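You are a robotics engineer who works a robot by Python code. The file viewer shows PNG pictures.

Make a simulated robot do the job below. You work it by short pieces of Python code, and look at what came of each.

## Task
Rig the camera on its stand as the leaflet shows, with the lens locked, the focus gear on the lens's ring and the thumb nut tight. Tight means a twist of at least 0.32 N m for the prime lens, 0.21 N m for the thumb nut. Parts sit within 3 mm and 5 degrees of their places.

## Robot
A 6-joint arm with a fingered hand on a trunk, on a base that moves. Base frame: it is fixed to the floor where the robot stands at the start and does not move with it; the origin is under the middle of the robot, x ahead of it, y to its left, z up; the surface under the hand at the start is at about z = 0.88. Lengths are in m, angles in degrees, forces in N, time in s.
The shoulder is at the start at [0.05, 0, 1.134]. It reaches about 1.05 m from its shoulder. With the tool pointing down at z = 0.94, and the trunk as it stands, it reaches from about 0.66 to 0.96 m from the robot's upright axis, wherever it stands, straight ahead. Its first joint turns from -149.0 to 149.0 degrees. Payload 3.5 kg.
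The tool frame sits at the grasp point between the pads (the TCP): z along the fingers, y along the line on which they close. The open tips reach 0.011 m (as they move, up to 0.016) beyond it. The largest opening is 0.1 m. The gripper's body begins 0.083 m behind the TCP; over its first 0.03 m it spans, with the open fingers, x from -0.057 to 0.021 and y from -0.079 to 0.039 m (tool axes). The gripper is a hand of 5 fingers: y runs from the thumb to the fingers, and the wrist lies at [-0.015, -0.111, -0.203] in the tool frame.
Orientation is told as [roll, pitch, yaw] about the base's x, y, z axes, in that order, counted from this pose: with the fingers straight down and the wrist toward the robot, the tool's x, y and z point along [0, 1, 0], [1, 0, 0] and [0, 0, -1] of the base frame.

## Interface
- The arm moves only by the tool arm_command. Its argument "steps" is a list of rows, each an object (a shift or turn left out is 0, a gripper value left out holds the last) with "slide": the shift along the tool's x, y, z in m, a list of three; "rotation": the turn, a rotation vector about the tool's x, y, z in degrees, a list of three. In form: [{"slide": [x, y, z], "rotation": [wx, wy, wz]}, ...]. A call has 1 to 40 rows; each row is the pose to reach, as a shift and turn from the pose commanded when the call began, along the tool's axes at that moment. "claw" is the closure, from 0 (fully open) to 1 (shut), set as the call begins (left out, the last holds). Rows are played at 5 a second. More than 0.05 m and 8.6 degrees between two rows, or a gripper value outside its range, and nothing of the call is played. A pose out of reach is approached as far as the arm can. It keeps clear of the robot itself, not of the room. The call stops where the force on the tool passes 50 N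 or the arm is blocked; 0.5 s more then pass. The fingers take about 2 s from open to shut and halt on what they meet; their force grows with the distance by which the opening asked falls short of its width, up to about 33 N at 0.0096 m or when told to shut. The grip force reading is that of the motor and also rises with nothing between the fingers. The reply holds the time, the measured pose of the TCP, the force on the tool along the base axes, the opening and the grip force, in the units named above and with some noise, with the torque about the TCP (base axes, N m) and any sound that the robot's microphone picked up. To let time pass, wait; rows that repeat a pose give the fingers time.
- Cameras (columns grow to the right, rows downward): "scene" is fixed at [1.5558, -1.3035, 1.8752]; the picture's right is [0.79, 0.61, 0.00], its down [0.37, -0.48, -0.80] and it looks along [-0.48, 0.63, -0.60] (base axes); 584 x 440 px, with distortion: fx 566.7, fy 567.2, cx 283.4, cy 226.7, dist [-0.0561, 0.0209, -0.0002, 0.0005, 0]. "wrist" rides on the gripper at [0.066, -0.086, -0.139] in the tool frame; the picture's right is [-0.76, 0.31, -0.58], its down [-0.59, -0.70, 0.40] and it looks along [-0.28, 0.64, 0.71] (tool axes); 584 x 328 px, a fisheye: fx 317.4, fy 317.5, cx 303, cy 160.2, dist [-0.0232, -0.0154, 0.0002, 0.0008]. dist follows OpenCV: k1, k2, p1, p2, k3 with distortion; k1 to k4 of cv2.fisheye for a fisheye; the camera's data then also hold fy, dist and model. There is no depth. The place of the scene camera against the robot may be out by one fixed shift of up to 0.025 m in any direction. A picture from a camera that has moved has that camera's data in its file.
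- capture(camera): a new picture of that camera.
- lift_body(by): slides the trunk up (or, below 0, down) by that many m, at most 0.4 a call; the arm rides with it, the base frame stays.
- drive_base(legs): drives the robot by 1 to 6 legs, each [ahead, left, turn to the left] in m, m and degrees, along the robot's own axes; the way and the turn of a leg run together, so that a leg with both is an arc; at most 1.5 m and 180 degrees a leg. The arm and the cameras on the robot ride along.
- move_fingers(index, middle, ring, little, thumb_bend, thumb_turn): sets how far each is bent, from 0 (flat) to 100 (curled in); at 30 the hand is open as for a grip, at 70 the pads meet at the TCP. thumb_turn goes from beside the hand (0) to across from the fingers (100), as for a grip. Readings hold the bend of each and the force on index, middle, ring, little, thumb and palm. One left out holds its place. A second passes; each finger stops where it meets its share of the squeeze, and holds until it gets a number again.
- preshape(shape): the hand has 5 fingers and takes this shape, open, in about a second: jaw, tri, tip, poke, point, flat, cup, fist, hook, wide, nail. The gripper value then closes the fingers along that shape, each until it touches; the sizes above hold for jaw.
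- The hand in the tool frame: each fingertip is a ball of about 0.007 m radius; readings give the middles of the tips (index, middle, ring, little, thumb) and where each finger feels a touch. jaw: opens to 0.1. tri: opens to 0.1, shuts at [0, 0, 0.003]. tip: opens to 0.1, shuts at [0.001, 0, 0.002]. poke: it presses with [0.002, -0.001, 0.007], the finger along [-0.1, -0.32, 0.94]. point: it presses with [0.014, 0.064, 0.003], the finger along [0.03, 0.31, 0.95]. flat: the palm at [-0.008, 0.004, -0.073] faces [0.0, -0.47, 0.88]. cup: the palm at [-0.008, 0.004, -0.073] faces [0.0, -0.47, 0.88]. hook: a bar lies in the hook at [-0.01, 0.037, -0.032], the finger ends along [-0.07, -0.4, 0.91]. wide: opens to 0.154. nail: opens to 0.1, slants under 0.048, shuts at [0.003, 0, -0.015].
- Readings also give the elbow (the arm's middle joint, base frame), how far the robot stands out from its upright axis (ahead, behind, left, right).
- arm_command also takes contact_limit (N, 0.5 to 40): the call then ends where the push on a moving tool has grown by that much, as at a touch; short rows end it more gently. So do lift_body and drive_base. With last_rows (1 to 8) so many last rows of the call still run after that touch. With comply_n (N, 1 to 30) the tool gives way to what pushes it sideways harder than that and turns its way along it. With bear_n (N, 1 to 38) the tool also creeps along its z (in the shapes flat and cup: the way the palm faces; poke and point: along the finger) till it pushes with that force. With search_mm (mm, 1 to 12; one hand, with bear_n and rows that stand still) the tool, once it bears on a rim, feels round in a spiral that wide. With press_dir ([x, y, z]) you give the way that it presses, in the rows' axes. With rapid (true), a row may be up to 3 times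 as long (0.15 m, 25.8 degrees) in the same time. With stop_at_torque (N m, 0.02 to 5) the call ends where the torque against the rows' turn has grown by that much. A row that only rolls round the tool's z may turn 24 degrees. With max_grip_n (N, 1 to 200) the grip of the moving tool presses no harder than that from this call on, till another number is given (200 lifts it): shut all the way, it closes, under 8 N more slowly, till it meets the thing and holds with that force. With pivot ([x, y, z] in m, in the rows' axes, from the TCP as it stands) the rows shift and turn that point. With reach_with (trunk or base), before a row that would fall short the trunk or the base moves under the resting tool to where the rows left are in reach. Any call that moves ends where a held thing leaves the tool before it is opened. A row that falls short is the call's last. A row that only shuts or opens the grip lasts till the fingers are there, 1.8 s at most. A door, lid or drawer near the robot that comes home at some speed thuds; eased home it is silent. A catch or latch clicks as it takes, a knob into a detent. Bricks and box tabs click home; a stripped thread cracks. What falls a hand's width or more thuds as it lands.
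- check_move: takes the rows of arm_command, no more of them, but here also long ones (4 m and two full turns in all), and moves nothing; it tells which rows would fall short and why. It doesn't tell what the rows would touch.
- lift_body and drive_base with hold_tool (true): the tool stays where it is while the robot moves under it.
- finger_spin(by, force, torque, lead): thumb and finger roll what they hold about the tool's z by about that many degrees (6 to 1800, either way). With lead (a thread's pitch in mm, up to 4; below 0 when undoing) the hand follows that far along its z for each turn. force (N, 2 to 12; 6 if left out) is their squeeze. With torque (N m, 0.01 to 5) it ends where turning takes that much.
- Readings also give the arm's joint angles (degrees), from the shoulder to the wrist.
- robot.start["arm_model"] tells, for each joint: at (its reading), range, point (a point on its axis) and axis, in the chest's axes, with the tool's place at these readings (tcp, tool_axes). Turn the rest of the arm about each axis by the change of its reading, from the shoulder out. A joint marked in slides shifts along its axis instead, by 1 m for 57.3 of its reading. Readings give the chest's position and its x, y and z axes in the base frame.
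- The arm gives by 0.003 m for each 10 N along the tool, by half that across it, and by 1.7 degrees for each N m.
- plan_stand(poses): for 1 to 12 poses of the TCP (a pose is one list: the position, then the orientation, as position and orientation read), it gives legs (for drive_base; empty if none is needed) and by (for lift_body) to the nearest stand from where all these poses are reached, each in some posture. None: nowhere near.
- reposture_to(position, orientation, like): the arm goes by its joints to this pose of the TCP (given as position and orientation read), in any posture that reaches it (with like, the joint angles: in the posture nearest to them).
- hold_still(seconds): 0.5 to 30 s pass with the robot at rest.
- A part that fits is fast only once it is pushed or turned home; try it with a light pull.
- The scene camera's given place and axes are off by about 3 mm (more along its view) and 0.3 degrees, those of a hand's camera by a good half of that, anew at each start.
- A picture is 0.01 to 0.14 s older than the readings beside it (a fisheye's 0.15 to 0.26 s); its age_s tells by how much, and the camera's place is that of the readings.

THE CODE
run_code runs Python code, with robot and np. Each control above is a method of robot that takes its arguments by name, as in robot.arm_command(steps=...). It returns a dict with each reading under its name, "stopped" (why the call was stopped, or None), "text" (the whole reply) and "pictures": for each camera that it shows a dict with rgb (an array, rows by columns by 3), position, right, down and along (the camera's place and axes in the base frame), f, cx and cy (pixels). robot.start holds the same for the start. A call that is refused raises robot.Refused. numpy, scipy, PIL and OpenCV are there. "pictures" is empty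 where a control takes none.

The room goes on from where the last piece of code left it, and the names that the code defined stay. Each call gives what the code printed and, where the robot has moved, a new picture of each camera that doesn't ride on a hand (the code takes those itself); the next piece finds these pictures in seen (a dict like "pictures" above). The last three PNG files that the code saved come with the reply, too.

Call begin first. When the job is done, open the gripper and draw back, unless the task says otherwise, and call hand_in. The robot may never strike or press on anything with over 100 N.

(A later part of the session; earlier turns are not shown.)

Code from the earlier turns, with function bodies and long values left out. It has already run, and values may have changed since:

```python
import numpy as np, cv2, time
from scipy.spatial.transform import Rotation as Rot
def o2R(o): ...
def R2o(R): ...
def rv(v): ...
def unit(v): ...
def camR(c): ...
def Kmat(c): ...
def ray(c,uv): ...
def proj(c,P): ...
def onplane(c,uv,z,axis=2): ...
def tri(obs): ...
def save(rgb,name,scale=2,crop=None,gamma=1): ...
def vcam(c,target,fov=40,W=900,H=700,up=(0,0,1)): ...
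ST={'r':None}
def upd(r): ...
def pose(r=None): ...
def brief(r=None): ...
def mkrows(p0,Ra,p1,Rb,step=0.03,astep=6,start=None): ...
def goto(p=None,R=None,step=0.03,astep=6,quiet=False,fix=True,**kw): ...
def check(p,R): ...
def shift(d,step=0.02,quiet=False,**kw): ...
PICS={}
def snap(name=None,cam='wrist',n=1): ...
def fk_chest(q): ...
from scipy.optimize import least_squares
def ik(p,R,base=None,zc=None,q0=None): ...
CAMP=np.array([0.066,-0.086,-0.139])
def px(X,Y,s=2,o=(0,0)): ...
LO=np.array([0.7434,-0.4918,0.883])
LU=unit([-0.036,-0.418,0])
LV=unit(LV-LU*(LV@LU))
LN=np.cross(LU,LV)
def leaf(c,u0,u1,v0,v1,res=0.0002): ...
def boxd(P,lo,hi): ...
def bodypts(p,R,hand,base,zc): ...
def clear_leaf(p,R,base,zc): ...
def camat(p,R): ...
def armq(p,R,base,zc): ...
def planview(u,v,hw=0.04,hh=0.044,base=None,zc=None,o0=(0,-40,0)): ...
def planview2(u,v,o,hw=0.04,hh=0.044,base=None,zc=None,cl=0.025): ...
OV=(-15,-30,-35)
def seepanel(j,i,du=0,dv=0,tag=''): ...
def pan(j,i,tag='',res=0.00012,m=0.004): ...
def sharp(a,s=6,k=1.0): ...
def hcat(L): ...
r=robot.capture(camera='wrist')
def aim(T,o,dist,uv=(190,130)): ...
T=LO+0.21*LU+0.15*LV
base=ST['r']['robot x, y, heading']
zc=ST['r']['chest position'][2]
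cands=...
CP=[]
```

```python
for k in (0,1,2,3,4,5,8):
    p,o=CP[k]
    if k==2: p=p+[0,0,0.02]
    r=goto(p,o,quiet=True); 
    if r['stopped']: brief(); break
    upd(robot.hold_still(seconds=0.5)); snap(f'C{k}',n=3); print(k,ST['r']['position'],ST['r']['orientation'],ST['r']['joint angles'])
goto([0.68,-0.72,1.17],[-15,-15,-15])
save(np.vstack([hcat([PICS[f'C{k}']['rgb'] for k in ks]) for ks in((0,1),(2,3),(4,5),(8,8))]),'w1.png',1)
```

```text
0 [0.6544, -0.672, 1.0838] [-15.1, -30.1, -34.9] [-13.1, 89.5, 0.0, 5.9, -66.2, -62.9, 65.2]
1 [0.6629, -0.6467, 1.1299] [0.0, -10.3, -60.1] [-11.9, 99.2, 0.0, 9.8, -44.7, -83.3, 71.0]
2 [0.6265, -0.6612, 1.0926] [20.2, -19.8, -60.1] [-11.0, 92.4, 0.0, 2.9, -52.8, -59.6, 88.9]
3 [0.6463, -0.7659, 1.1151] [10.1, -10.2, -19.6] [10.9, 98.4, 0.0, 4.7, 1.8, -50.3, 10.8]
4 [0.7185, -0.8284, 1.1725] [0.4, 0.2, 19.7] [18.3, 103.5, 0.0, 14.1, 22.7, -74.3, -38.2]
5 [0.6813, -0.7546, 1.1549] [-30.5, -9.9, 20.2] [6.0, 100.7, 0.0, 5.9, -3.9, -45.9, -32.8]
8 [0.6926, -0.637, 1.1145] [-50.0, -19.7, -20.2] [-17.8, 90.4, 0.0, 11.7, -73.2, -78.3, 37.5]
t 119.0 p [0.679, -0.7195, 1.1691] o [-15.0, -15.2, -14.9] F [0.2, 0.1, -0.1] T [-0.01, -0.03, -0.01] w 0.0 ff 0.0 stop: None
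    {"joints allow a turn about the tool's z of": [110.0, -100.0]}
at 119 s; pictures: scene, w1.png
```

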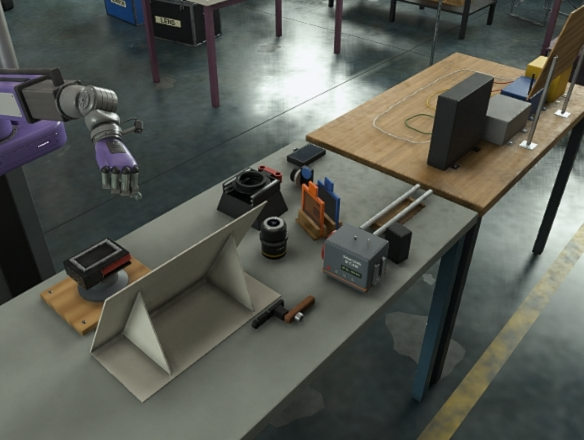

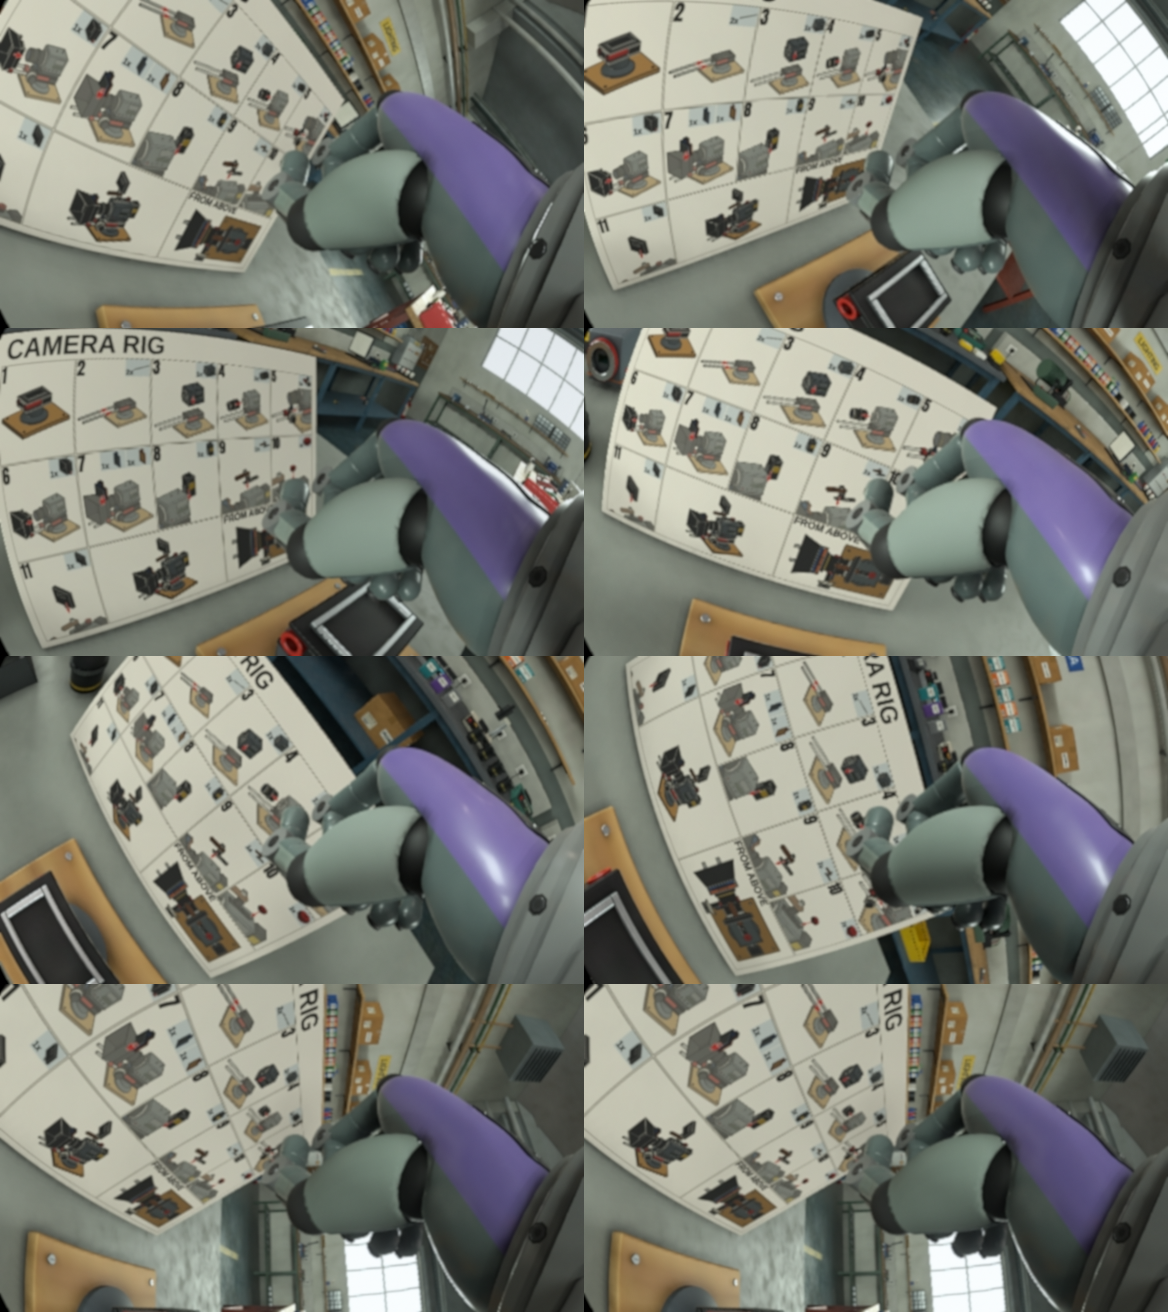

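```python
res=0.0005
mask=np.full((328,584),255,np.uint8)
cv2.fillPoly(mask,[np.array([(255,190),(275,145),(315,130),(380,82),(440,90),(584,150),(584,328),(330,328),(280,250)])],0)
mask[:4]=0;mask[-4:]=0;mask[:,:25]=0
maskj=mask.copy(); cv2.fillPoly(maskj,[np.array([(230,328),(240,280),(300,130),(330,328)])],0)
names=[k for k in PICS if k[0] in 'CL']+['a1','a2','a3']
RI={};RM={}
for n in names:
    c=PICS[n]; g=cv2.cvtColor(leaf(c,0,0.42,0,0.3,res),cv2.COLOR_RGB2GRAY).astype(np.float32)
    RI[n]=cv2.GaussianBlur(g,(0,0),1.5)
    m=dict(c); m['rgb']=maskj if n[0]=='a' else mask; RM[n]=leaf(m,0,0.42,0,0.3,res)>200
feats=[]
H=18;S=10
for ref in('C2','C3'):
    pts=cv2.goodFeaturesToTrack(cv2.GaussianBlur(RI[ref],(0,0),2),90,0.03,25,mask=cv2.erode(RM[ref].astype(np.uint8),np.ones((61,61))),blockSize=15)
    for x,y in pts.reshape(-1,2).astype(int):
        if x<H+S+2 or y<H+S+2 or x>RI[ref].shape[1]-H-S-3 or y>RI[ref].shape[0]-H-S-3: continue
        tp=RI[ref][y-H:y+H+1,x-H:x+H+1]; ob={}
        for n in names:
            if not RM[n][y-H-4:y+H+5,x-H-4:x+H+5].all(): continue
            P=LO+x*res*LU+(0.3-y*res)*LV; d=PICS[n]['position']-P
            if unit(d)@LN<0.5: continue
            m=cv2.matchTemplate(RI[n][y-H-S:y+H+S+1,x-H-S:x+H+S+1],tp,cv2.TM_CCOEFF_NORMED)
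            j,i=np.unravel_index(m.argmax(),m.shape)
            if m.max()<0.93 or min(i,j)==0 or max(i,j)==2*S: continue
            dx=(m[j,i-1]-m[j,i+1])/(2*(m[j,i-1]-2*m[j,i]+m[j,i+1])); dy=(m[j-1,i]-m[j+1,i])/(2*(m[j-1,i]-2*m[j,i]+m[j+1,i]))
            P=LO+(x+i-S+dx)*res*LU+(0.3-(y+j-S+dy)*res)*LV
            ob[n]=proj(PICS[n],P)
        if len(ob)>=4: feats.append(((x*res,0.3-y*res),ob))
print(len(feats),sum(len(f[1]) for f in feats))
byn={n:([k for k,f in enumerate(feats) if n in f[1]],np.array([f[1][n] for f in feats if n in f[1]])) for n in names}
def corr(c,x):
    M=camR(c); d=dict(c); M2=M@rv(x[3:6]); d.update(position=np.array(c['position'])+M@x[:3]/1000,right=M2[:,0],down=M2[:,1],along=M2[:,2])
    if len(x)>6: d.update(f=c['f']+x[6],fy=c['fy']+x[6],cx=c['cx']+x[7],cy=c['cy']+x[8])
    return d
def resid(x,nk,split=False):
    uv=x[nk+3:].reshape(-1,2); pl=x[nk:nk+3]
    P=LO+uv[:,:1]*LU+uv[:,1:]*LV+(pl[0]/1000+pl[1]*(uv[:,:1]-.2)+pl[2]*(uv[:,1:]-.15))*LN
    out={n:(proj(corr(PICS[n],x[:nk]),P[ix])-o) for n,(ix,o) in byn.items() if len(ix)}
    return out if split else np.concatenate([v.ravel() for v in out.values()])
for nk in(6,9):
    x0=np.r_[np.zeros(nk+3),np.array([f[0] for f in feats]).ravel()]
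    sol=least_squares(resid,x0,args=(nk,),loss='soft_l1',f_scale=0.3,max_nfev=15,x_scale='jac')
    print(sol.x[:nk+3],np.std(resid(x0,nk)),np.std(sol.fun))
    if nk==6: sol6=sol
for n,v in resid(sol6.x,6,True).items(): print(n,len(v),v.mean(0),v.std(0))
```

```text
166 1662
[-1.4709  0.7807 -1.2038 -0.0259  0.2123  0.2872 -2.3533 -0.0082 -0.0262] 1.5222792010395823 0.8120922913026403
[-0.9636  0.9281 -2.6461  0.0124  0.1946  0.2882  1.9184  0.5858  0.0414 -2.3964 -0.007  -0.026 ] 1.5222792010395823 0.7951496556350138
L00 40 [0.8525 0.3458] [0.4546 0.2898]
L01 56 [-1.2972 -0.604 ] [0.3699 0.2463]
L02 50 [-0.1224 -0.0758] [0.2072 0.1494]
L03 21 [-1.3497  0.1952] [0.3414 0.2253]
L04 1 [-0.0262  0.2436] [0. 0.]
L14 1 [-0.9256  0.3946] [0. 0.]
L13 20 [0.1505 0.2049] [0.1717 0.2082]
L12 52 [1.5556 0.1552] [0.3444 0.189 ]
L11 74 [-0.7036  0.7722] [0.6355 0.4325]
L10 71 [ 0.3494 -0.567 ] [0.6914 0.5443]
L20 61 [ 0.1916 -0.1792] [0.3538 0.4963]
L21 82 [-2.8303  0.9481] [0.7273 0.3257]
L23 26 [ 0.2241 -0.3466] [0.3191 0.2025]
L24 2 [ 0.0727 -1.2649] [1.0348 0.1239]
C0 117 [ 0.467  -0.7279] [0.3337 0.2879]
C1 155 [-0.3327 -0.3805] [0.4264 0.3405]
C2 158 [0.5255 0.2077] [0.2729 0.3176]
C3 151 [-0.1973 -0.2117] [0.2361 0.2118]
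C4 145 [1.406  0.1229] [0.4934 0.1652]
C5 131 [-0.3581 -0.095 ] [0.2456 0.1596]
C8 90 [0.6152 0.3314] [0.4434 0.2207]
a1 77 [-0.7803  0.2134] [0.2561 0.1374]
a3 81 [-0.3924  0.1758] [0.2141 0.1421]
at 119 s; pictures: none, as the robot has not moved
```

```python
from scipy.sparse import lil_matrix
nn=[n for n in names if len(byn[n][0])>=20]
def resid2(x,split=False):
    g=x[:6]; pl=x[6:9]; E=x[9:9+6*len(nn)].reshape(-1,6); uv=x[9+6*len(nn):].reshape(-1,2)
    P=LO+uv[:,:1]*LU+uv[:,1:]*LV+(pl[0]/1000+pl[1]*(uv[:,:1]-.2)+pl[2]*(uv[:,1:]-.15))*LN
    out=[]
    for n,e in zip(nn,E):
        c=corr(PICS[n],g); M=rv(e[3:])@camR(c); c.update(position=c['position']+e[:3]/1000,right=M[:,0],down=M[:,1],along=M[:,2])
        out.append((proj(c,P[byn[n][0]])-byn[n][1]).ravel()/0.2)
    if split: return out
    return np.concatenate(out+[(E[:,:3]/0.8).ravel(),(E[:,3:]/0.2).ravel()])
x0=np.r_[sol6.x[:9],np.zeros(6*len(nn)),sol6.x[9:]]
s2=least_squares(resid2,x0,loss='soft_l1',f_scale=2,max_nfev=15,x_scale='jac')
print(s2.x[:9])
for n,e,o in zip(nn,s2.x[9:9+6*len(nn)].reshape(-1,6),resid2(s2.x,True)): print(n,e.round(2),(o.std()*0.2).round(2))
J=s2.jac; print(np.sqrt(np.diag(np.linalg.pinv(J.T@J)))[:15])
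```

```text
[-0.2548  1.65   -2.518  -0.0027  0.2099  0.1216 -0.9237 -0.0052 -0.0309]
L00 [ 0.11 -0.58  0.04 -0.    0.    0.  ] 0.08
L01 [ 1.03  0.55 -0.47  0.06 -0.03 -0.05] 0.07
L02 [ 0.19 -0.2  -0.05  0.02 -0.08  0.01] 0.09
L03 [ 0.55 -0.01 -0.54  0.04  0.01  0.05] 0.09
L13 [-0.46 -0.41  0.64 -0.09  0.06  0.12] 0.11
L12 [-0.29 -0.62  0.68 -0.11  0.06 -0.07] 0.11
L11 [-1.01  0.67 -0.    0.07 -0.02 -0.01] 0.11
L10 [-0.48  0.88  0.79 -0.02 -0.09 -0.06] 0.1
L20 [ 1.04 -0.75 -0.84 -0.03 -0.   -0.16] 0.14
L21 [-0.52  1.15 -1.61  0.02 -0.04  0.  ] 0.1
L23 [-0.43  0.14  0.45 -0.21 -0.07  0.01] 0.1
C0 [ 0.09 -0.38  0.58  0.06 -0.13 -0.04] 0.07
C1 [ 0.42  0.41  1.34  0.    0.08 -0.08] 0.09
C2 [ 0.51 -1.32 -0.27  0.01 -0.   -0.04] 0.09
C3 [ 0.15  0.35 -0.32  0.05 -0.03  0.03] 0.08
C4 [ 0.47 -0.31  0.56 -0.06  0.    0.12] 0.12
C5 [-0.27  0.22 -0.92  0.05  0.06  0.1 ] 0.09
C8 [-0.93  0.19  0.59  0.01 -0.03 -0.07] 0.08
a1 [ 0.53  0.09 -1.11  0.07  0.17  0.09] 0.11
a3 [-0.67 -0.12  0.11 -0.    0.06  0.13] 0.12
[0.6564 0.7154 0.8325 0.0887 0.0957 0.0922 0.6652 0.0016 0.0016 0.3514 0.3269 0.3425 0.0669 0.0739 0.0637]
at 119 s; pictures: none, as the robot has not moved
```

```python
def imshift(a,b,box=(60,30,250,200)):
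    x0,y0,x1,y1=box
    A=cv2.cvtColor(a['rgb'],cv2.COLOR_RGB2GRAY)[y0:y1,x0:x1].astype(np.float32);B=cv2.cvtColor(b['rgb'],cv2.COLOR_RGB2GRAY)[y0:y1,x0:x1].astype(np.float32)
    W=np.eye(2,3,dtype=np.float32); cv2.findTransformECC(A,B,W,cv2.MOTION_TRANSLATION,(3,50,1e-5),None,3); return W[:,2]
upd(robot.hold_still(seconds=0.5)); ref=snap(n=2); p0,Ra=pose()
Pc=onplane(ref,(155,115),0.8,0)
d=ray(ref,(155,115)); Pc=ref['position']+d*((LO-ref['position'])@LN)/(d@LN); print(Pc,np.linalg.norm(Pc-ref['position']))
for v in ([0,0.03,0],[0,-0.03,0],[0,0.03,0],[0,0,0.03],[0,0,-0.02],[0,0,0.03],[-0.03,0,0],[0.02,0,0],[0,0.004,0],[0,-0.004,0],[0,0.004,0]):
    sl=(Ra.T@np.array(v)).tolist()
    robot.arm_command(steps=[{'slide':sl},{'slide':sl},{'slide':sl},{'slide':[0,0,0]}])
    r=upd(robot.hold_still(seconds=0.5)); c=snap(n=2); p,R=pose()
    print(v,((p-p0)*1000).round(1),Rot.from_matrix(R@Ra.T).as_rotvec(degrees=True).round(2),'pred',(proj(c,Pc)-proj(ref,Pc)).round(2),'seen',imshift(ref,c).round(2),r['joint angles'])
```

```text
[ 0.8139 -0.6715  1.0427] 0.3168209768432936
[0, 0.03, 0] [-1.2 -0.5  0. ] [0. 0. 0.] pred [1.11 0.05] seen [0.81 1.17] [-1.6, 102.2, 0.0, 6.8, -30.3, -56.5, 19.6]
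[0, -0.03, 0] [-2.   1.4  0.3] [0. 0. 0.] pred [2.17 1.61] seen [2.82 1.39] [-1.9, 102.3, 0.0, 6.8, -30.5, -56.7, 19.8]
[0, 0.03, 0] [-1.4  2.7 -1.3] [0. 0. 0.] pred [4.18 1.14] seen [4.08 1.28] [-2.0, 102.1, 0.0, 6.8, -30.6, -56.6, 20.0]
[0, 0, 0.03] [-0.6  1.1 -0.5] [0. 0. 0.] pred [0.1  1.12] seen [1.25 0.44] [-1.7, 102.2, 0.0, 6.8, -30.3, -56.5, 19.6]
[0, 0, -0.02] [-0.8 -1.3  2.2] [0. 0. 0.] pred [0.01 1.47] seen [-0.99  1.79] [-1.5, 102.4, 0.0, 6.9, -30.2, -56.6, 19.4]
[0, 0, 0.03] [0.7 1.  3.1] [0. 0. 0.] pred [-0.01  2.84] seen [-0.59  3.22] [-1.7, 102.4, 0.0, 6.9, -30.2, -56.7, 19.5]
[-0.03, 0, 0] [-1.2 -3.4  0.6] [-0.   0.   0.1] pred [-0.81  0.08] seen [-1.43 -0.17] [-1.4, 102.3, 0.0, 6.9, -30.1, -56.4, 19.3]
[0.02, 0, 0] [-1.5 -1.3  1.4] [-0.   0.   0.1] pred [0.53 1.14] seen [-0.32  0.68] [-1.5, 102.3, 0.0, 6.8, -30.2, -56.5, 19.5]
[0, 0.004, 0] [-0.2 -1.3  0.2] [-0.   0.   0.1] pred [ 0.17 -0.35] seen [0.26 0.66] [-1.6, 102.2, 0.0, 6.8, -30.2, -56.4, 19.5]
[0, -0.004, 0] [ 1.  -1.7  0.3] [-0.   0.   0.1] pred [1.08 2.03] seen [0.37 1.75] [-1.6, 102.2, 0.0, 6.9, -30.3, -56.5, 19.6]
[0, 0.004, 0] [ 0.6 -1.8  0. ] [-0.   0.   0.1] pred [1.31 1.45] seen [0.55 1.22] [-1.6, 102.2, 0.0, 6.9, -30.3, -56.4, 19.6]
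at 139 s; pictures: scene
```

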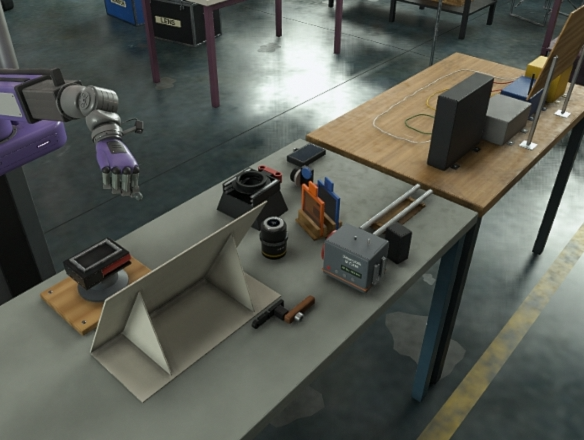

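```python
upd(robot.hold_still(seconds=0.5)); ref=snap(n=2); p0,Ra=pose()
cum=np.zeros(3)
for v in ([0,0,0],[0,0,0],[0,0,0],[0,0,0],[0,0.001,0],[0,0.001,0],[0,0.001,0],[0,-0.001,0],[0,-0.001,0],[0,-0.001,0],[0,0,0.001],[0,0,0.001],[0,0,-0.001],[0,0,-0.001]):
    sl=(Ra.T@np.array(v)).tolist(); cum+=v
    robot.arm_command(steps=[{'slide':sl}])
    r=upd(robot.hold_still(seconds=0.5)); c=snap(n=2); p,R=pose()
    cc=dict(ref); cc['position']=ref['position']+cum
    print(cum*1000,((p-p0)*1000).round(1),Rot.from_matrix(R@Ra.T).as_rotvec(degrees=True).round(2),'cmd',(proj(cc,Pc)-proj(ref,Pc)).round(2),'pred',(proj(c,Pc)-proj(ref,Pc)).round(2),'seen',imshift(ref,c).round(2),r['joint angles'])
```

```text
[0. 0. 0.] [0. 0. 0.] [0. 0. 0.] cmd [0. 0.] pred [-0.01 -0.01] seen [0.03 0.02] [-1.6, 102.2, 0.0, 6.9, -30.3, -56.4, 19.6]
[0. 0. 0.] [0. 0. 0.] [0. 0. 0.] cmd [0. 0.] pred [-0.01 -0.01] seen [ 0.01 -0.03] [-1.6, 102.2, 0.0, 6.9, -30.3, -56.4, 19.6]
[0. 0. 0.] [0. 0. 0.] [0. 0. 0.] cmd [0. 0.] pred [0. 0.] seen [0.01 0.02] [-1.6, 102.2, 0.0, 6.9, -30.3, -56.4, 19.6]
[0. 0. 0.] [0. 0. 0.] [0. 0. 0.] cmd [0. 0.] pred [-0.01 -0.01] seen [0.03 0.  ] [-1.6, 102.2, 0.0, 6.9, -30.3, -56.4, 19.6]
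[0. 1. 0.] [0. 0. 0.] [0. 0. 0.] cmd [0.78 0.56] pred [-0.01 -0.  ] seen [ 0.02 -0.03] [-1.6, 102.2, 0.0, 6.9, -30.3, -56.4, 19.6]
[0. 2. 0.] [ 0.2  3.6 -0.1] [0. 0. 0.] cmd [1.55 1.11] pred [0.27 1.57] seen [1.06 1.17] [-1.8, 102.2, 0.0, 6.9, -30.4, -56.5, 19.8]
[0. 3. 0.] [ 0.2  3.6 -0.1] [0. 0. 0.] cmd [2.33 1.67] pred [0.26 1.56] seen [1.03 1.14] [-1.8, 102.2, 0.0, 6.9, -30.4, -56.5, 19.8]
[0. 2. 0.] [ 0.7  2.1 -1.2] [0. 0. 0.] cmd [1.55 1.11] pred [-0.02  0.96] seen [0.06 0.53] [-1.6, 102.2, 0.0, 6.9, -30.3, -56.5, 19.6]
[0. 1. 0.] [0.5 1.1 0.5] [0. 0. 0.] cmd [0.78 0.56] pred [-0.78  1.88] seen [-1.15  1.54] [-1.6, 102.3, 0.0, 7.0, -30.2, -56.5, 19.5]
[0. 0. 0.] [0.1 0.3 0.8] [0. 0. 0.] cmd [0. 0.] pred [-1.47  2.84] seen [-1.36  0.93] [-1.5, 102.3, 0.0, 6.9, -30.2, -56.5, 19.5]
[0. 0. 1.] [-0.5 -0.2  0.8] [0. 0. 0.] cmd [-0.54  0.51] pred [-2.95  0.69] seen [-1.54  0.36] [-1.5, 102.3, 0.0, 6.9, -30.2, -56.5, 19.4]
[0. 0. 2.] [0.7 0.9 2.2] [0. 0. 0.] cmd [-1.08  1.02] pred [-2.28 -0.89] seen [-2.06  1.14] [-1.5, 102.4, 0.0, 6.9, -30.1, -56.6, 19.4]
[0. 0. 1.] [0.7 0.9 2.2] [0. 0. 0.] cmd [-0.54  0.51] pred [-2.27 -0.89] seen [-2.05  1.12] [-1.5, 102.4, 0.0, 6.9, -30.1, -56.6, 19.4]
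[0. 0. 0.] [-1.4  1.7  1.4] [0. 0. 0.] cmd [0. 0.] pred [-1.79 -0.08] seen [-0.82 -0.38] [-1.5, 102.3, 0.0, 6.8, -30.2, -56.5, 19.5]
at 152 s; pictures: scene
```

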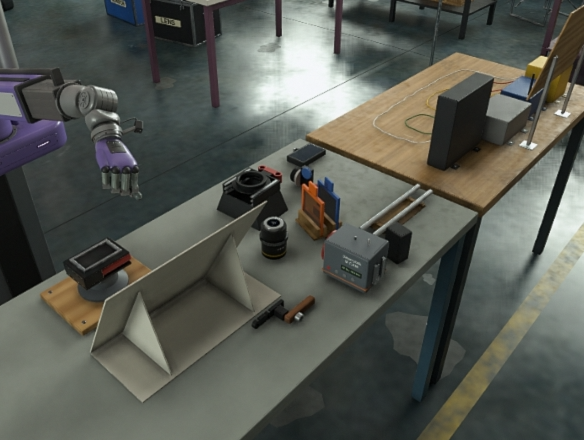

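```python
G=np.array([-0.5,1.3,-2.0,0,0.21,0.15])
L=[c for n,c in PICS.items() if n[0] in 'CL']
cp=np.array([c['tcp'][1].T@(c['position']-c['tcp'][0]) for c in L]); print(cp.mean(0),cp.std(0))
Ms=Rot.from_matrix([c['tcp'][1].T@camR(c) for c in L]); Mm=Ms.mean(); print(np.degrees((Mm.inv()*Ms).as_rotvec().std(0)),Mm.as_matrix().T)
CAMR=Mm.as_matrix()@rv(G[3:]); CAMP=cp.mean(0)+Mm.as_matrix()@G[:3]/1000; print(CAMP)
RAW=dict(PICS)
def snap(name=None,cam='wrist',n=2,settle=True):
    if settle: upd(robot.hold_still(seconds=0.5))
    ims=[]
    for i in range(n):
        r=robot.capture(camera=cam); c=dict(r['pictures'][cam]); ims.append(np.asarray(c['rgb'],float))
    c['rgb']=np.clip(np.mean(ims,0)+.5,0,255).astype(np.uint8)
    c['tcp']=pose()
    if cam=='wrist':
        c=corr(c,G); p,R=pose()
        # two independent noisy readings of the same pose: average them
        pos=(c['position']+p+R@CAMP)/2; M=Rot.from_matrix([camR(c),R@CAMR]).mean().as_matrix()
        c.update(position=pos,right=M[:,0],down=M[:,1],along=M[:,2])
        Rt=M@CAMR.T; c['tcp']=(pos-Rt@CAMP,Rt)
    if name: PICS[name]=c
    return c
for n in RAW: PICS[n]=corr(RAW[n],G)
base=ST['r']['robot x, y, heading']; zc=ST['r']['chest position'][2]
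T=[0.565,-0.72,0.99]
for o,d,uv in [((0,15,0),0.22,(150,200)),((0,10,-45),0.22,(190,150)),((-20,10,-45),0.22,(190,150)),((-40,10,-45),0.22,(190,120)),((-30,0,-70),0.25,(190,100)),((0,0,0),0.25,(190,150)),((0,10,45),0.22,(190,150))]:
    p=aim(T,o,d,uv); print(o,p,clear_leaf(p,o2R(o),base,zc).min().round(3),ik(p,o,base=[-0.25,-0.66,0]),ray(camat(p,o2R(o)),uv))
```

```text
[ 0.0654 -0.0852 -0.1383] [0.0008 0.0008 0.001 ]
[0.0794 0.0866 0.0694] [[-0.7568  0.3073 -0.5769]
 [-0.5892 -0.7029  0.3985]
 [-0.2831  0.6415  0.713 ]]
[ 0.0656 -0.0876 -0.1389]
(0, 15, 0) [ 0.5955 -0.7923  1.0523] 0.041 (array([ 11.1,  95.2,   0. ,  16. ,   4.2, -73.7, -11.6]), True) [ 0.0823  0.0306 -0.9961]
(0, 10, -45) [ 0.5039 -0.7565  1.0431] 0.035 (array([  4.7,  94.8,   0. ,   9.5, -17.8, -74.3,  42. ]), True) [ 0.2667 -0.2446 -0.9322]
(-20, 10, -45) [ 0.5213 -0.7442  1.0634] 0.045 (array([ -0.8,  95.4,   0. ,  13.2, -31.6, -87.4,  36.7]), True) [ 0.0649 -0.4578 -0.8867]
(-40, 10, -45) [ 0.5216 -0.7285  1.0785] 0.051 (array([ -5.7,  93.9,   0. ,  15.8, -45.2, -97.9,  28.7]), True) [-0.0098 -0.6514 -0.7587]
(-30, 0, -70) [ 0.4931 -0.6756  1.0852] 0.069 (array([  -9.3,   94.6,    0. ,   15.5,  -45. , -109.6,   59. ]), True) [-0.0671 -0.6794 -0.7307]
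(0, 0, 0) [ 0.5231 -0.7895  1.0649] 0.064 (array([ 13.1,  95.4,   0. ,   8.7,   9.1, -59.5, -15.2]), True) [ 0.5179  0.0156 -0.8553]
(0, 10, 45) [ 0.6015 -0.7811  1.0431] 0.035 (array([ 13.5,  94. ,   0. ,  17.4,  23.1, -79.9, -59.8]), True) [ 0.2446  0.2667 -0.9322]
at 152 s; pictures: none, as the robot has not moved
```

```python
goto([0.68,-0.76,1.17],[0,0,0],quiet=True)
upd(robot.drive_base(legs=[[-0.15,0,0]])); print(ST['r']['robot x, y, heading'])
for k,(o,d,uv) in enumerate([((0,15,0),0.22,(150,200)),((0,0,0),0.25,(190,150)),((0,10,-45),0.22,(190,150)),((-40,10,-45),0.22,(190,120)),((-30,0,-70),0.25,(190,100))]):
    p=aim(T,o,d,uv); r=goto(p,o,quiet=True)
    if r['stopped']: brief(); break
    snap(f'S{k}',n=3)
def view(n,T,fov=45,W=700,H=700,up=(1,0,0),gamma=0.7):
    v=vcam(PICS[n] if isinstance(n,str) else n,T,fov,W,H,up); v['rgb']=(255*(v['rgb']/255.)**gamma).astype(np.uint8); return v
V=[view(f'S{k}',[0.565,-0.745,0.98],50) for k in range(3)]+[view(f'S{k}',[0.565,-0.70,0.98],40,up=(0,0,1)) for k in (3,4)]
save(hcat([v['rgb'] for v in V[:2]]),'w1.png',1);save(hcat([v['rgb'] for v in V[2:3]]),'w2.png',1);save(hcat([v['rgb'] for v in V[3:]]),'w3.png',1)
```

```text
[-0.2522, -0.6622, -0.1]
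at 165 s; pictures: scene, w1.png, w2.png, w3.png
```

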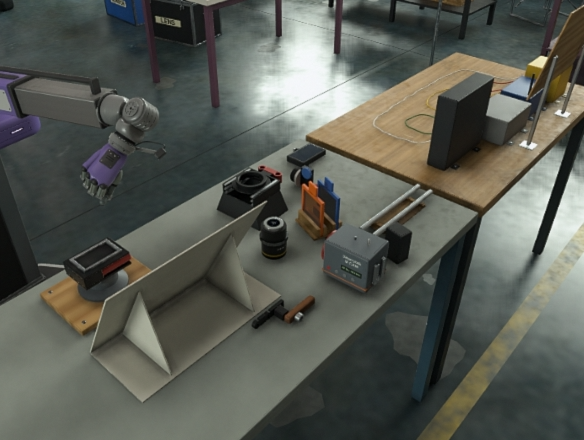

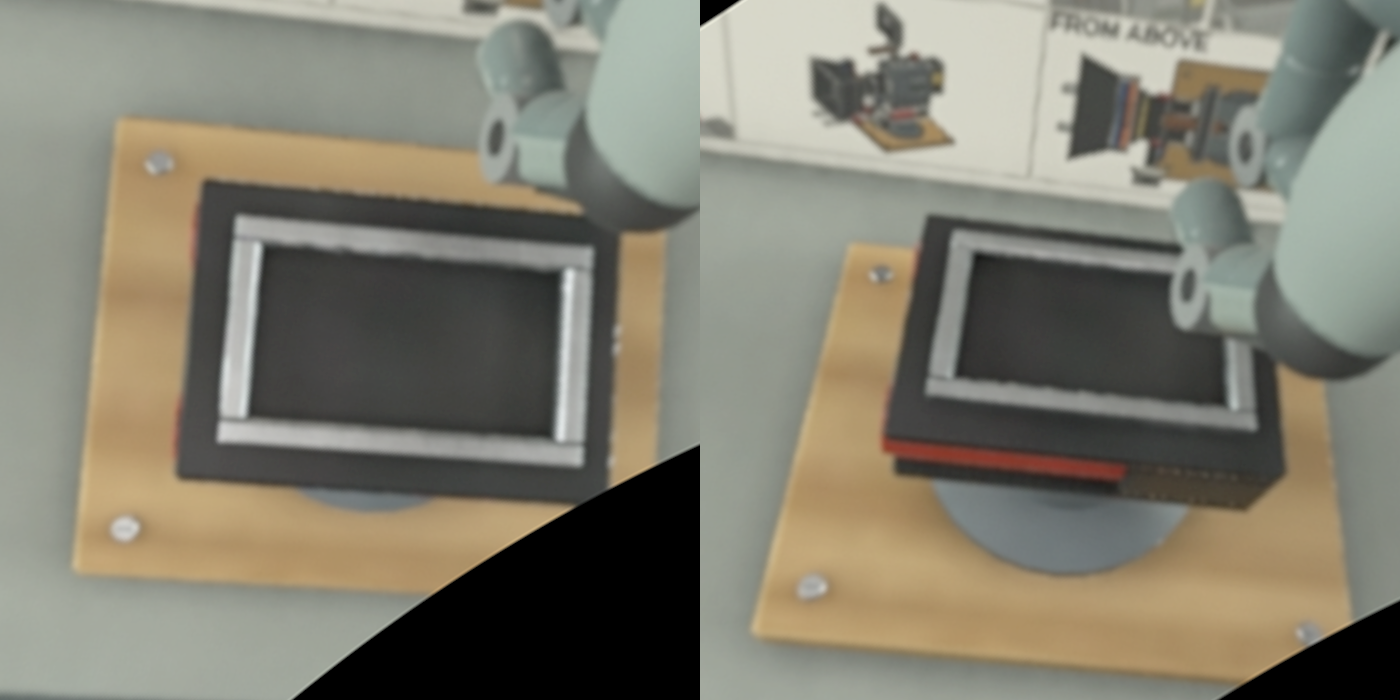

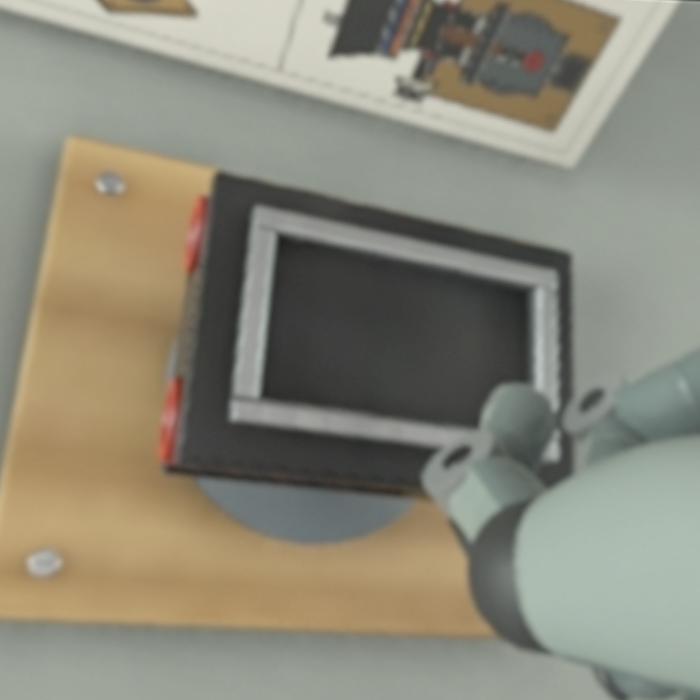

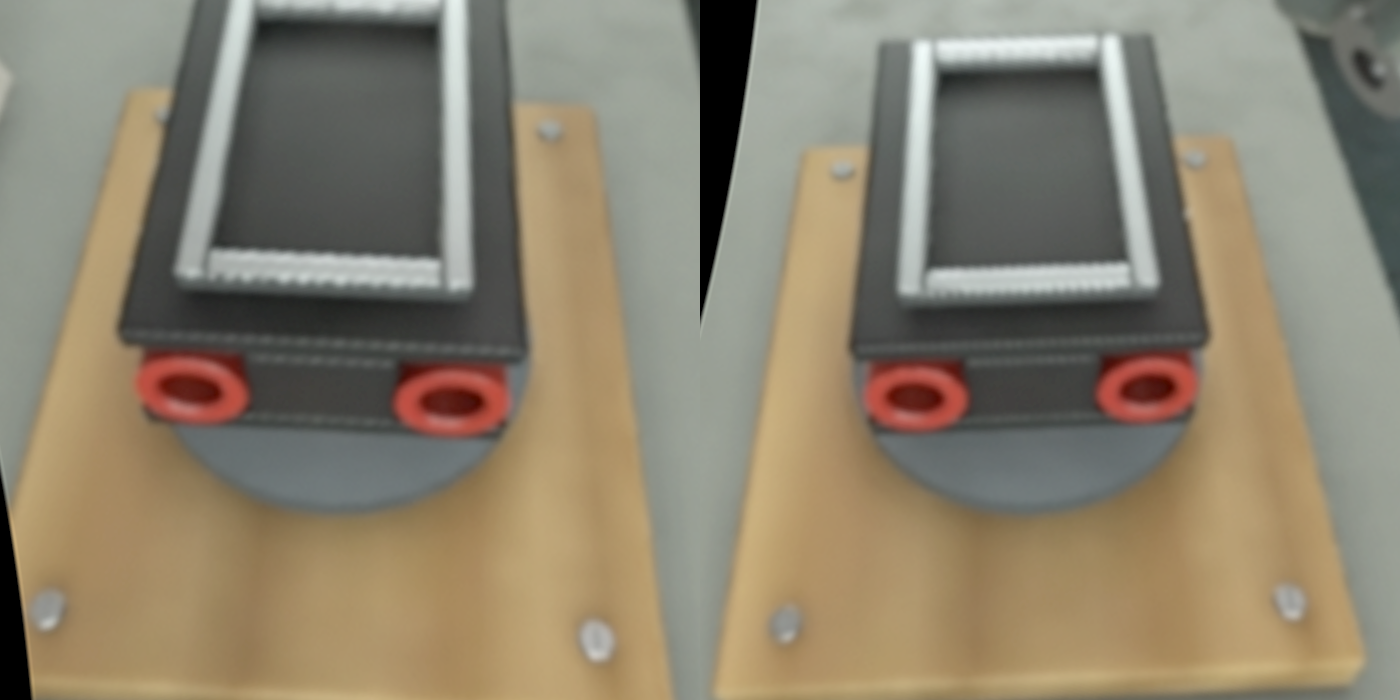

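```python
def T3(name,*obs):
    P,e=tri(list(obs)); print(name,P,e); return P
V0,V1,V2,V3,V4=V
sFL=T3('screw front far',(V0,(158,163)),(V1,(180,274)),(V2,(109,184)),(V3,(48,610)),(V4,(86,625)))
sFN=T3('screw front near',(V0,(124,528)),(V1,(111,587)),(V2,(44,563)),(V3,(597,639)),(V4,(590,601)))
sRN=T3('screw rear near',(V1,(608,634)),(V3,(550,130)),(V4,(494,159)))
rFF=T3('rim front far',(V0,(236,214)),(V1,(252,232)),(V2,(254,206)),(V3,(176,276)),(V4,(198,294)))
rFN=T3('rim front near',(V0,(217,441)),(V1,(225,393)),(V2,(230,419)),(V3,(473,289)),(V4,(459,287)))
rRF=T3('rim rear far',(V0,(594,248)),(V2,(558,271)),(V4,(212,42)))
rRN=T3('rim rear near',(V0,(583,466)),(V1,(557,429)),(V4,(418,35)))
hF=T3('top front far',(V0,(204,180)),(V1,(226,215)),(V2,(217,172)),(V3,(120,331)),(V4,(152,345)))
hN=T3('top front near',(V0,(176,476)),(V1,(183,435)),(V2,(164,466)),(V3,(527,347)),(V4,(510,337)))
tF=T3('tube far',(V2,(193,237)),(V3,(191,390)),(V4,(217,398)))
tN=T3('tube near',(V2,(169,425)),(V3,(453,402)),(V4,(448,389)))
for a,b in((sFL,sFN),(sFN,sRN),(rFF,rFN),(rFF,rRF),(rFN,rRN),(rRF,rRN),(hF,hN),(tF,tN)):
    d=a-b; print(np.linalg.norm(d).round(4),np.degrees(np.arctan2(d[1],d[0])).round(2))
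print((rFF+rFN+rRF+rRN)/4)
```

```text
screw front far [ 0.6477 -0.6705  0.899 ] [[-3.2, -0.1], [2.2, 1.0], [0.1, -0.7], [2.9, -0.1], [-2.9, -0.3]]
screw front near [ 0.4986 -0.6598  0.8994] [[-3.5, 1.0], [2.1, 0.6], [0.1, 1.1], [0.8, -0.0], [-4.0, -0.6]]
screw rear near [ 0.4843 -0.857   0.9011] [[0.5, -0.9], [1.8, 0.0], [-0.8, 0.6]]
rim front far [ 0.6021 -0.71    0.9948] [[-4.5, 1.8], [2.7, 0.7], [1.1, -0.8], [2.0, -0.8], [-3.5, 0.7]]
rim front near [ 0.5382 -0.7052  0.9949] [[-5.1, -0.4], [1.8, 2.8], [0.7, 1.2], [0.6, -0.7], [-4.5, -1.6]]
rim rear far [ 0.5947 -0.8158  0.9947] [[-2.6, -0.6], [2.6, 1.4], [-0.9, 0.5]]
rim rear near [ 0.5304 -0.8101  0.9963] [[-3.7, 0.6], [2.5, 0.7], [-1.6, -0.8]]
top front far [ 0.614  -0.6998  0.9888] [[-5.2, 0.4], [3.1, 0.3], [1.6, -0.2], [3.0, -1.0], [-2.8, 1.7]]
top front near [ 0.5269 -0.6923  0.9887] [[-8.0, 3.4], [-0.2, 0.7], [12.8, -3.3], [2.0, 6.3], [-2.4, 0.1]]
tube far [ 0.6004 -0.6959  0.9702] [[0.5, -1.8], [5.1, 0.4], [-2.4, 0.6]]
tube near [ 0.5404 -0.6923  0.9691] [[1.2, -2.1], [4.0, 0.7], [-1.1, 0.6]]
0.1495 -4.09
0.1977 85.85
0.0641 -4.22
0.1061 85.99
0.1052 85.76
0.0646 -5.09
0.0875 -4.9
0.06 -3.49
[ 0.5664 -0.7603  0.9952]
at 165 s; pictures: none, as the robot has not moved
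```

```python
SC=np.array([0.5664,-0.7603,0.0]); SY=-4.1
goto([0.52,-0.62,1.17],[0,10,0],quiet=True)
upd(robot.drive_base(legs=[[0.0,0.45,0]])); upd(robot.drive_base(legs=[[0.1,0,0]])); print(ST['r']['robot x, y, heading'])
for k,(p,o) in enumerate([([0.64,-0.36,1.15],[0,10,0]),([0.64,-0.20,1.15],[0,10,0]),([0.62,-0.04,1.13],[0,10,0])]):
    r=goto(p,o); snap(f'P{k}',n=3); save(PICS[f'P{k}']['rgb'],f'w{k}.png',2,gamma=0.75)
```

```text
[-0.1484, -0.2125, -0.3]
t 175.3 p [0.6395, -0.3614, 1.1513] o [0.1, 10.2, 0.0] F [-0.8, -0.2, -0.2] T [0.03, -0.01, 0.0] w 0.0 ff 0.1 stop: None
    {"joints allow a turn about the tool's z of": [100.0, -40.0]}
t 178.1 p [0.6399, -0.1967, 1.1485] o [0.0, 9.9, -0.1] F [0.8, -0.2, 0.0] T [-0.01, -0.01, 0.0] w 0.0 ff 0.2 stop: None
    {"joints allow a turn about the tool's z of": [90.0, -50.0]}
t 180.9 p [0.6204, -0.0421, 1.1301] o [0.0, 9.8, 0.0] F [0.0, -0.2, 0.1] T [0.01, -0.02, -0.01] w 0.0 ff 0.0 stop: None
    {"joints allow a turn about the tool's z of": [80.0, -70.0]}
at 181 s; pictures: scene, w0.png, w1.png, w2.png
```

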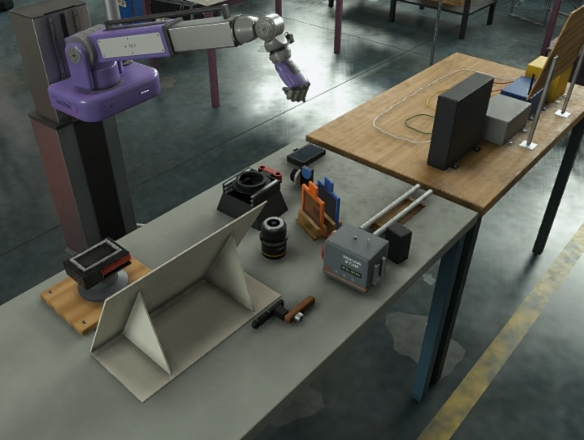

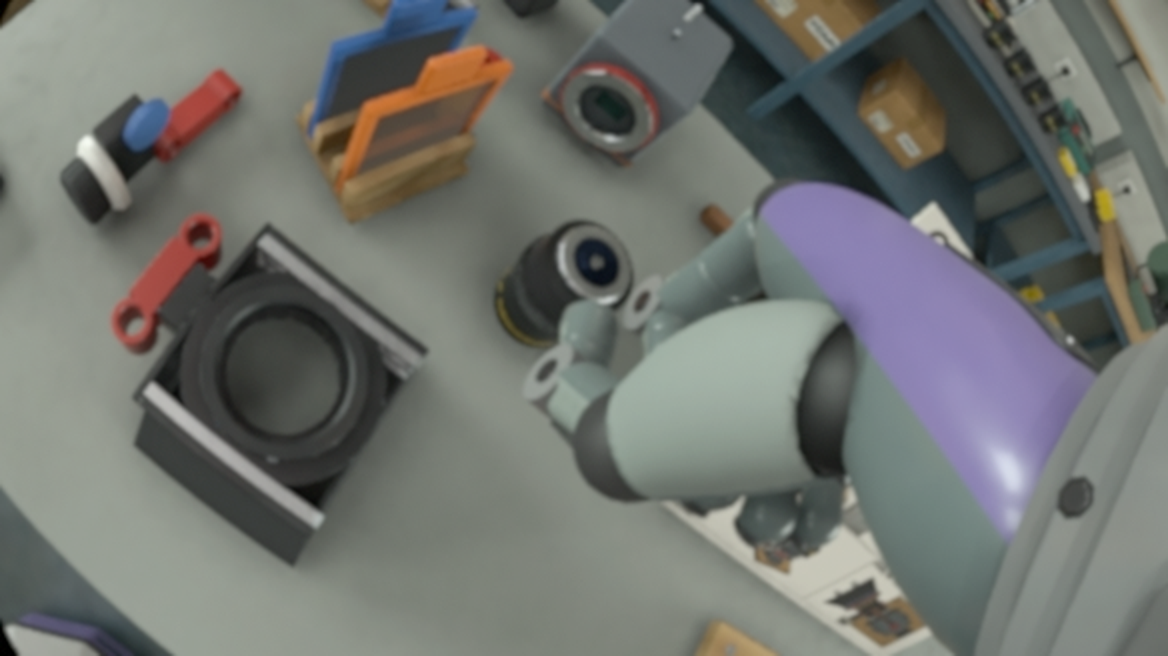

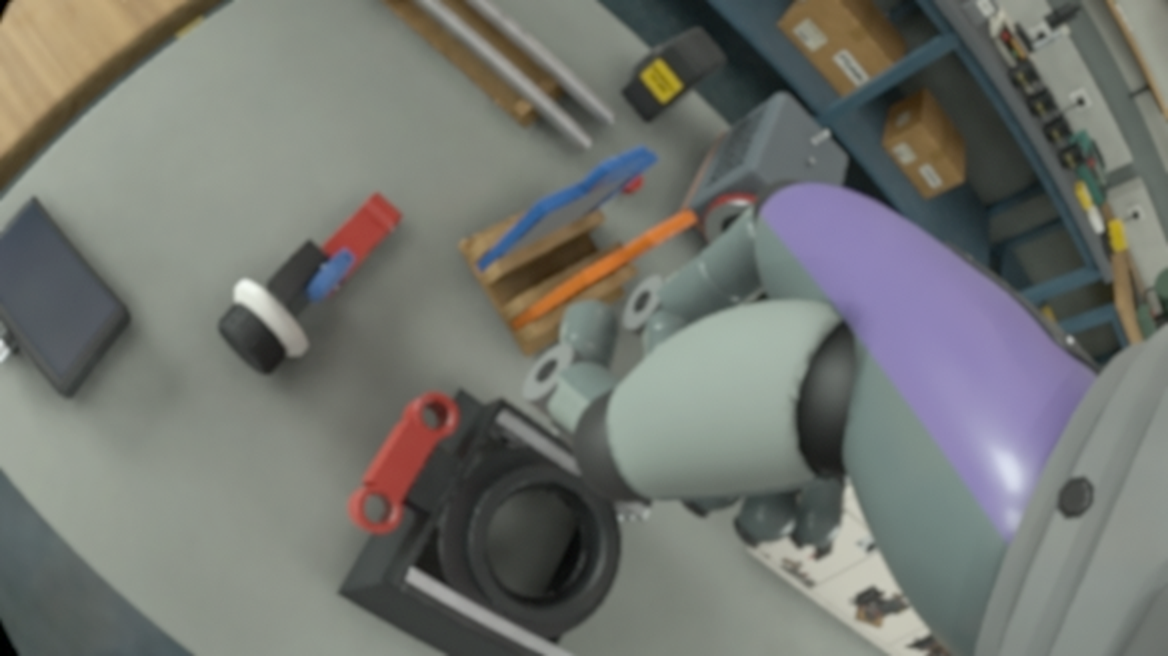

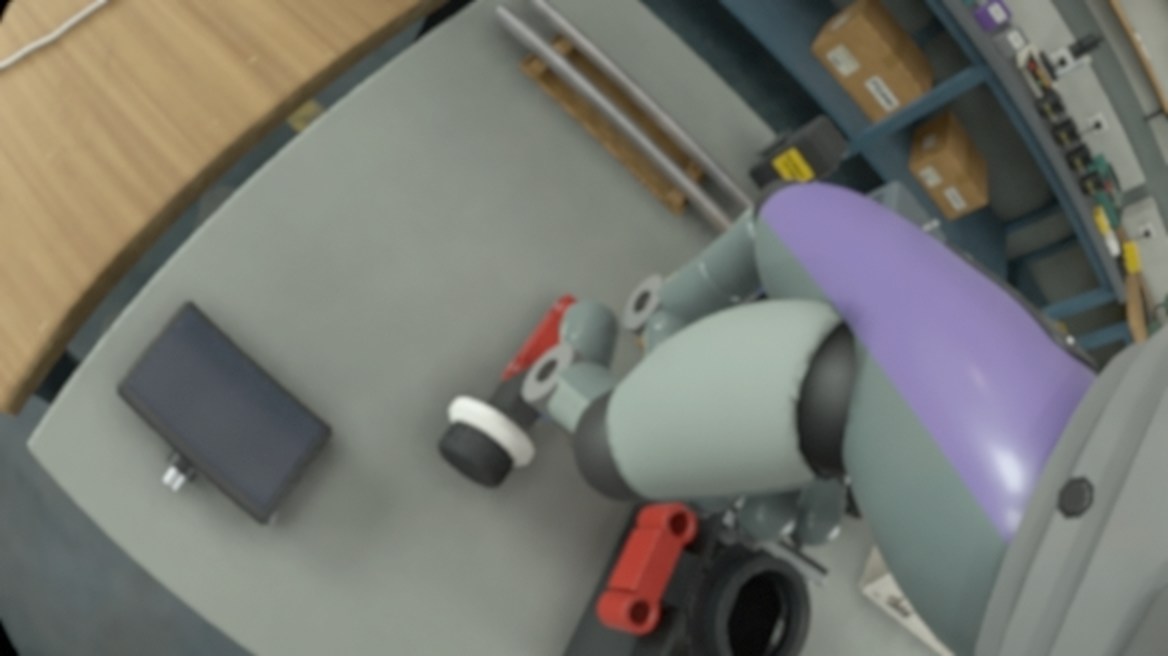

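```python
goto([0.66,-0.10,1.18],[0,10,0],quiet=True)
upd(robot.drive_base(legs=[[0.28,0,0]])); brief(); print(ST['r']['robot x, y, heading'],ST['r']['stands out'])
for k,(p,o) in enumerate([([0.98,-0.12,1.13],[0,10,0]),([0.98,-0.30,1.15],[0,10,0]),([0.98,-0.44,1.2],[0,10,-15])]):
    print(ik(p,o)); r=goto(p,o); snap(f'P{k+3}',n=3); save(PICS[f'P{k+3}']['rgb'],f'w{k}.png',2,gamma=0.75)
```

```text
t 184.7 p [0.9355, -0.0987, 1.1814] o [0.0, 9.8, 0.0] F [1.0, 0.1, -0.8] T [0.01, -0.05, -0.01] w 0.0 ff 0.2 stop: None
[0.1291, -0.2158, -0.2] [0.864, 0.333, 0.31, 0.31]
(array([ -6.7, 100.9,   0. ,  15.2,  -3.1, -74.2,   6.6]), True)
t 185.7 p [0.9823, -0.1208, 1.131] o [0.1, 10.0, 0.1] F [0.3, -0.2, 0.6] T [0.02, -0.01, -0.02] w 0.0 ff 0.1 stop: None
    {"joints allow a turn about the tool's z of": [60.0, -60.0]}
(array([  7.4, 102.5,   0. ,  15.6,   3.5, -75.7,  -7.7]), True)
t 188.7 p [0.9782, -0.299, 1.1466] o [0.0, 9.9, 0.0] F [-0.1, 0.5, -0.2] T [0.01, 0.01, 0.02] w 0.0 ff 0.1 stop: None
    {"joints allow a turn about the tool's z of": [80.0, -50.0]}
(array([ 16.5, 105.7,   0. ,  17.6,   0.7, -78.7,  -1.7]), True)
t 190.9 p [0.9821, -0.44, 1.2006] o [0.0, 10.2, -15.0] F [0.3, -0.4, 0.7] T [0.01, -0.01, 0.01] w 0.0 ff 0.0 stop: None
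    {"joints allow a turn about the tool's z of": [40.0, -30.0]}
at 191 s; pictures: scene, w0.png, w1.png, w2.png
```

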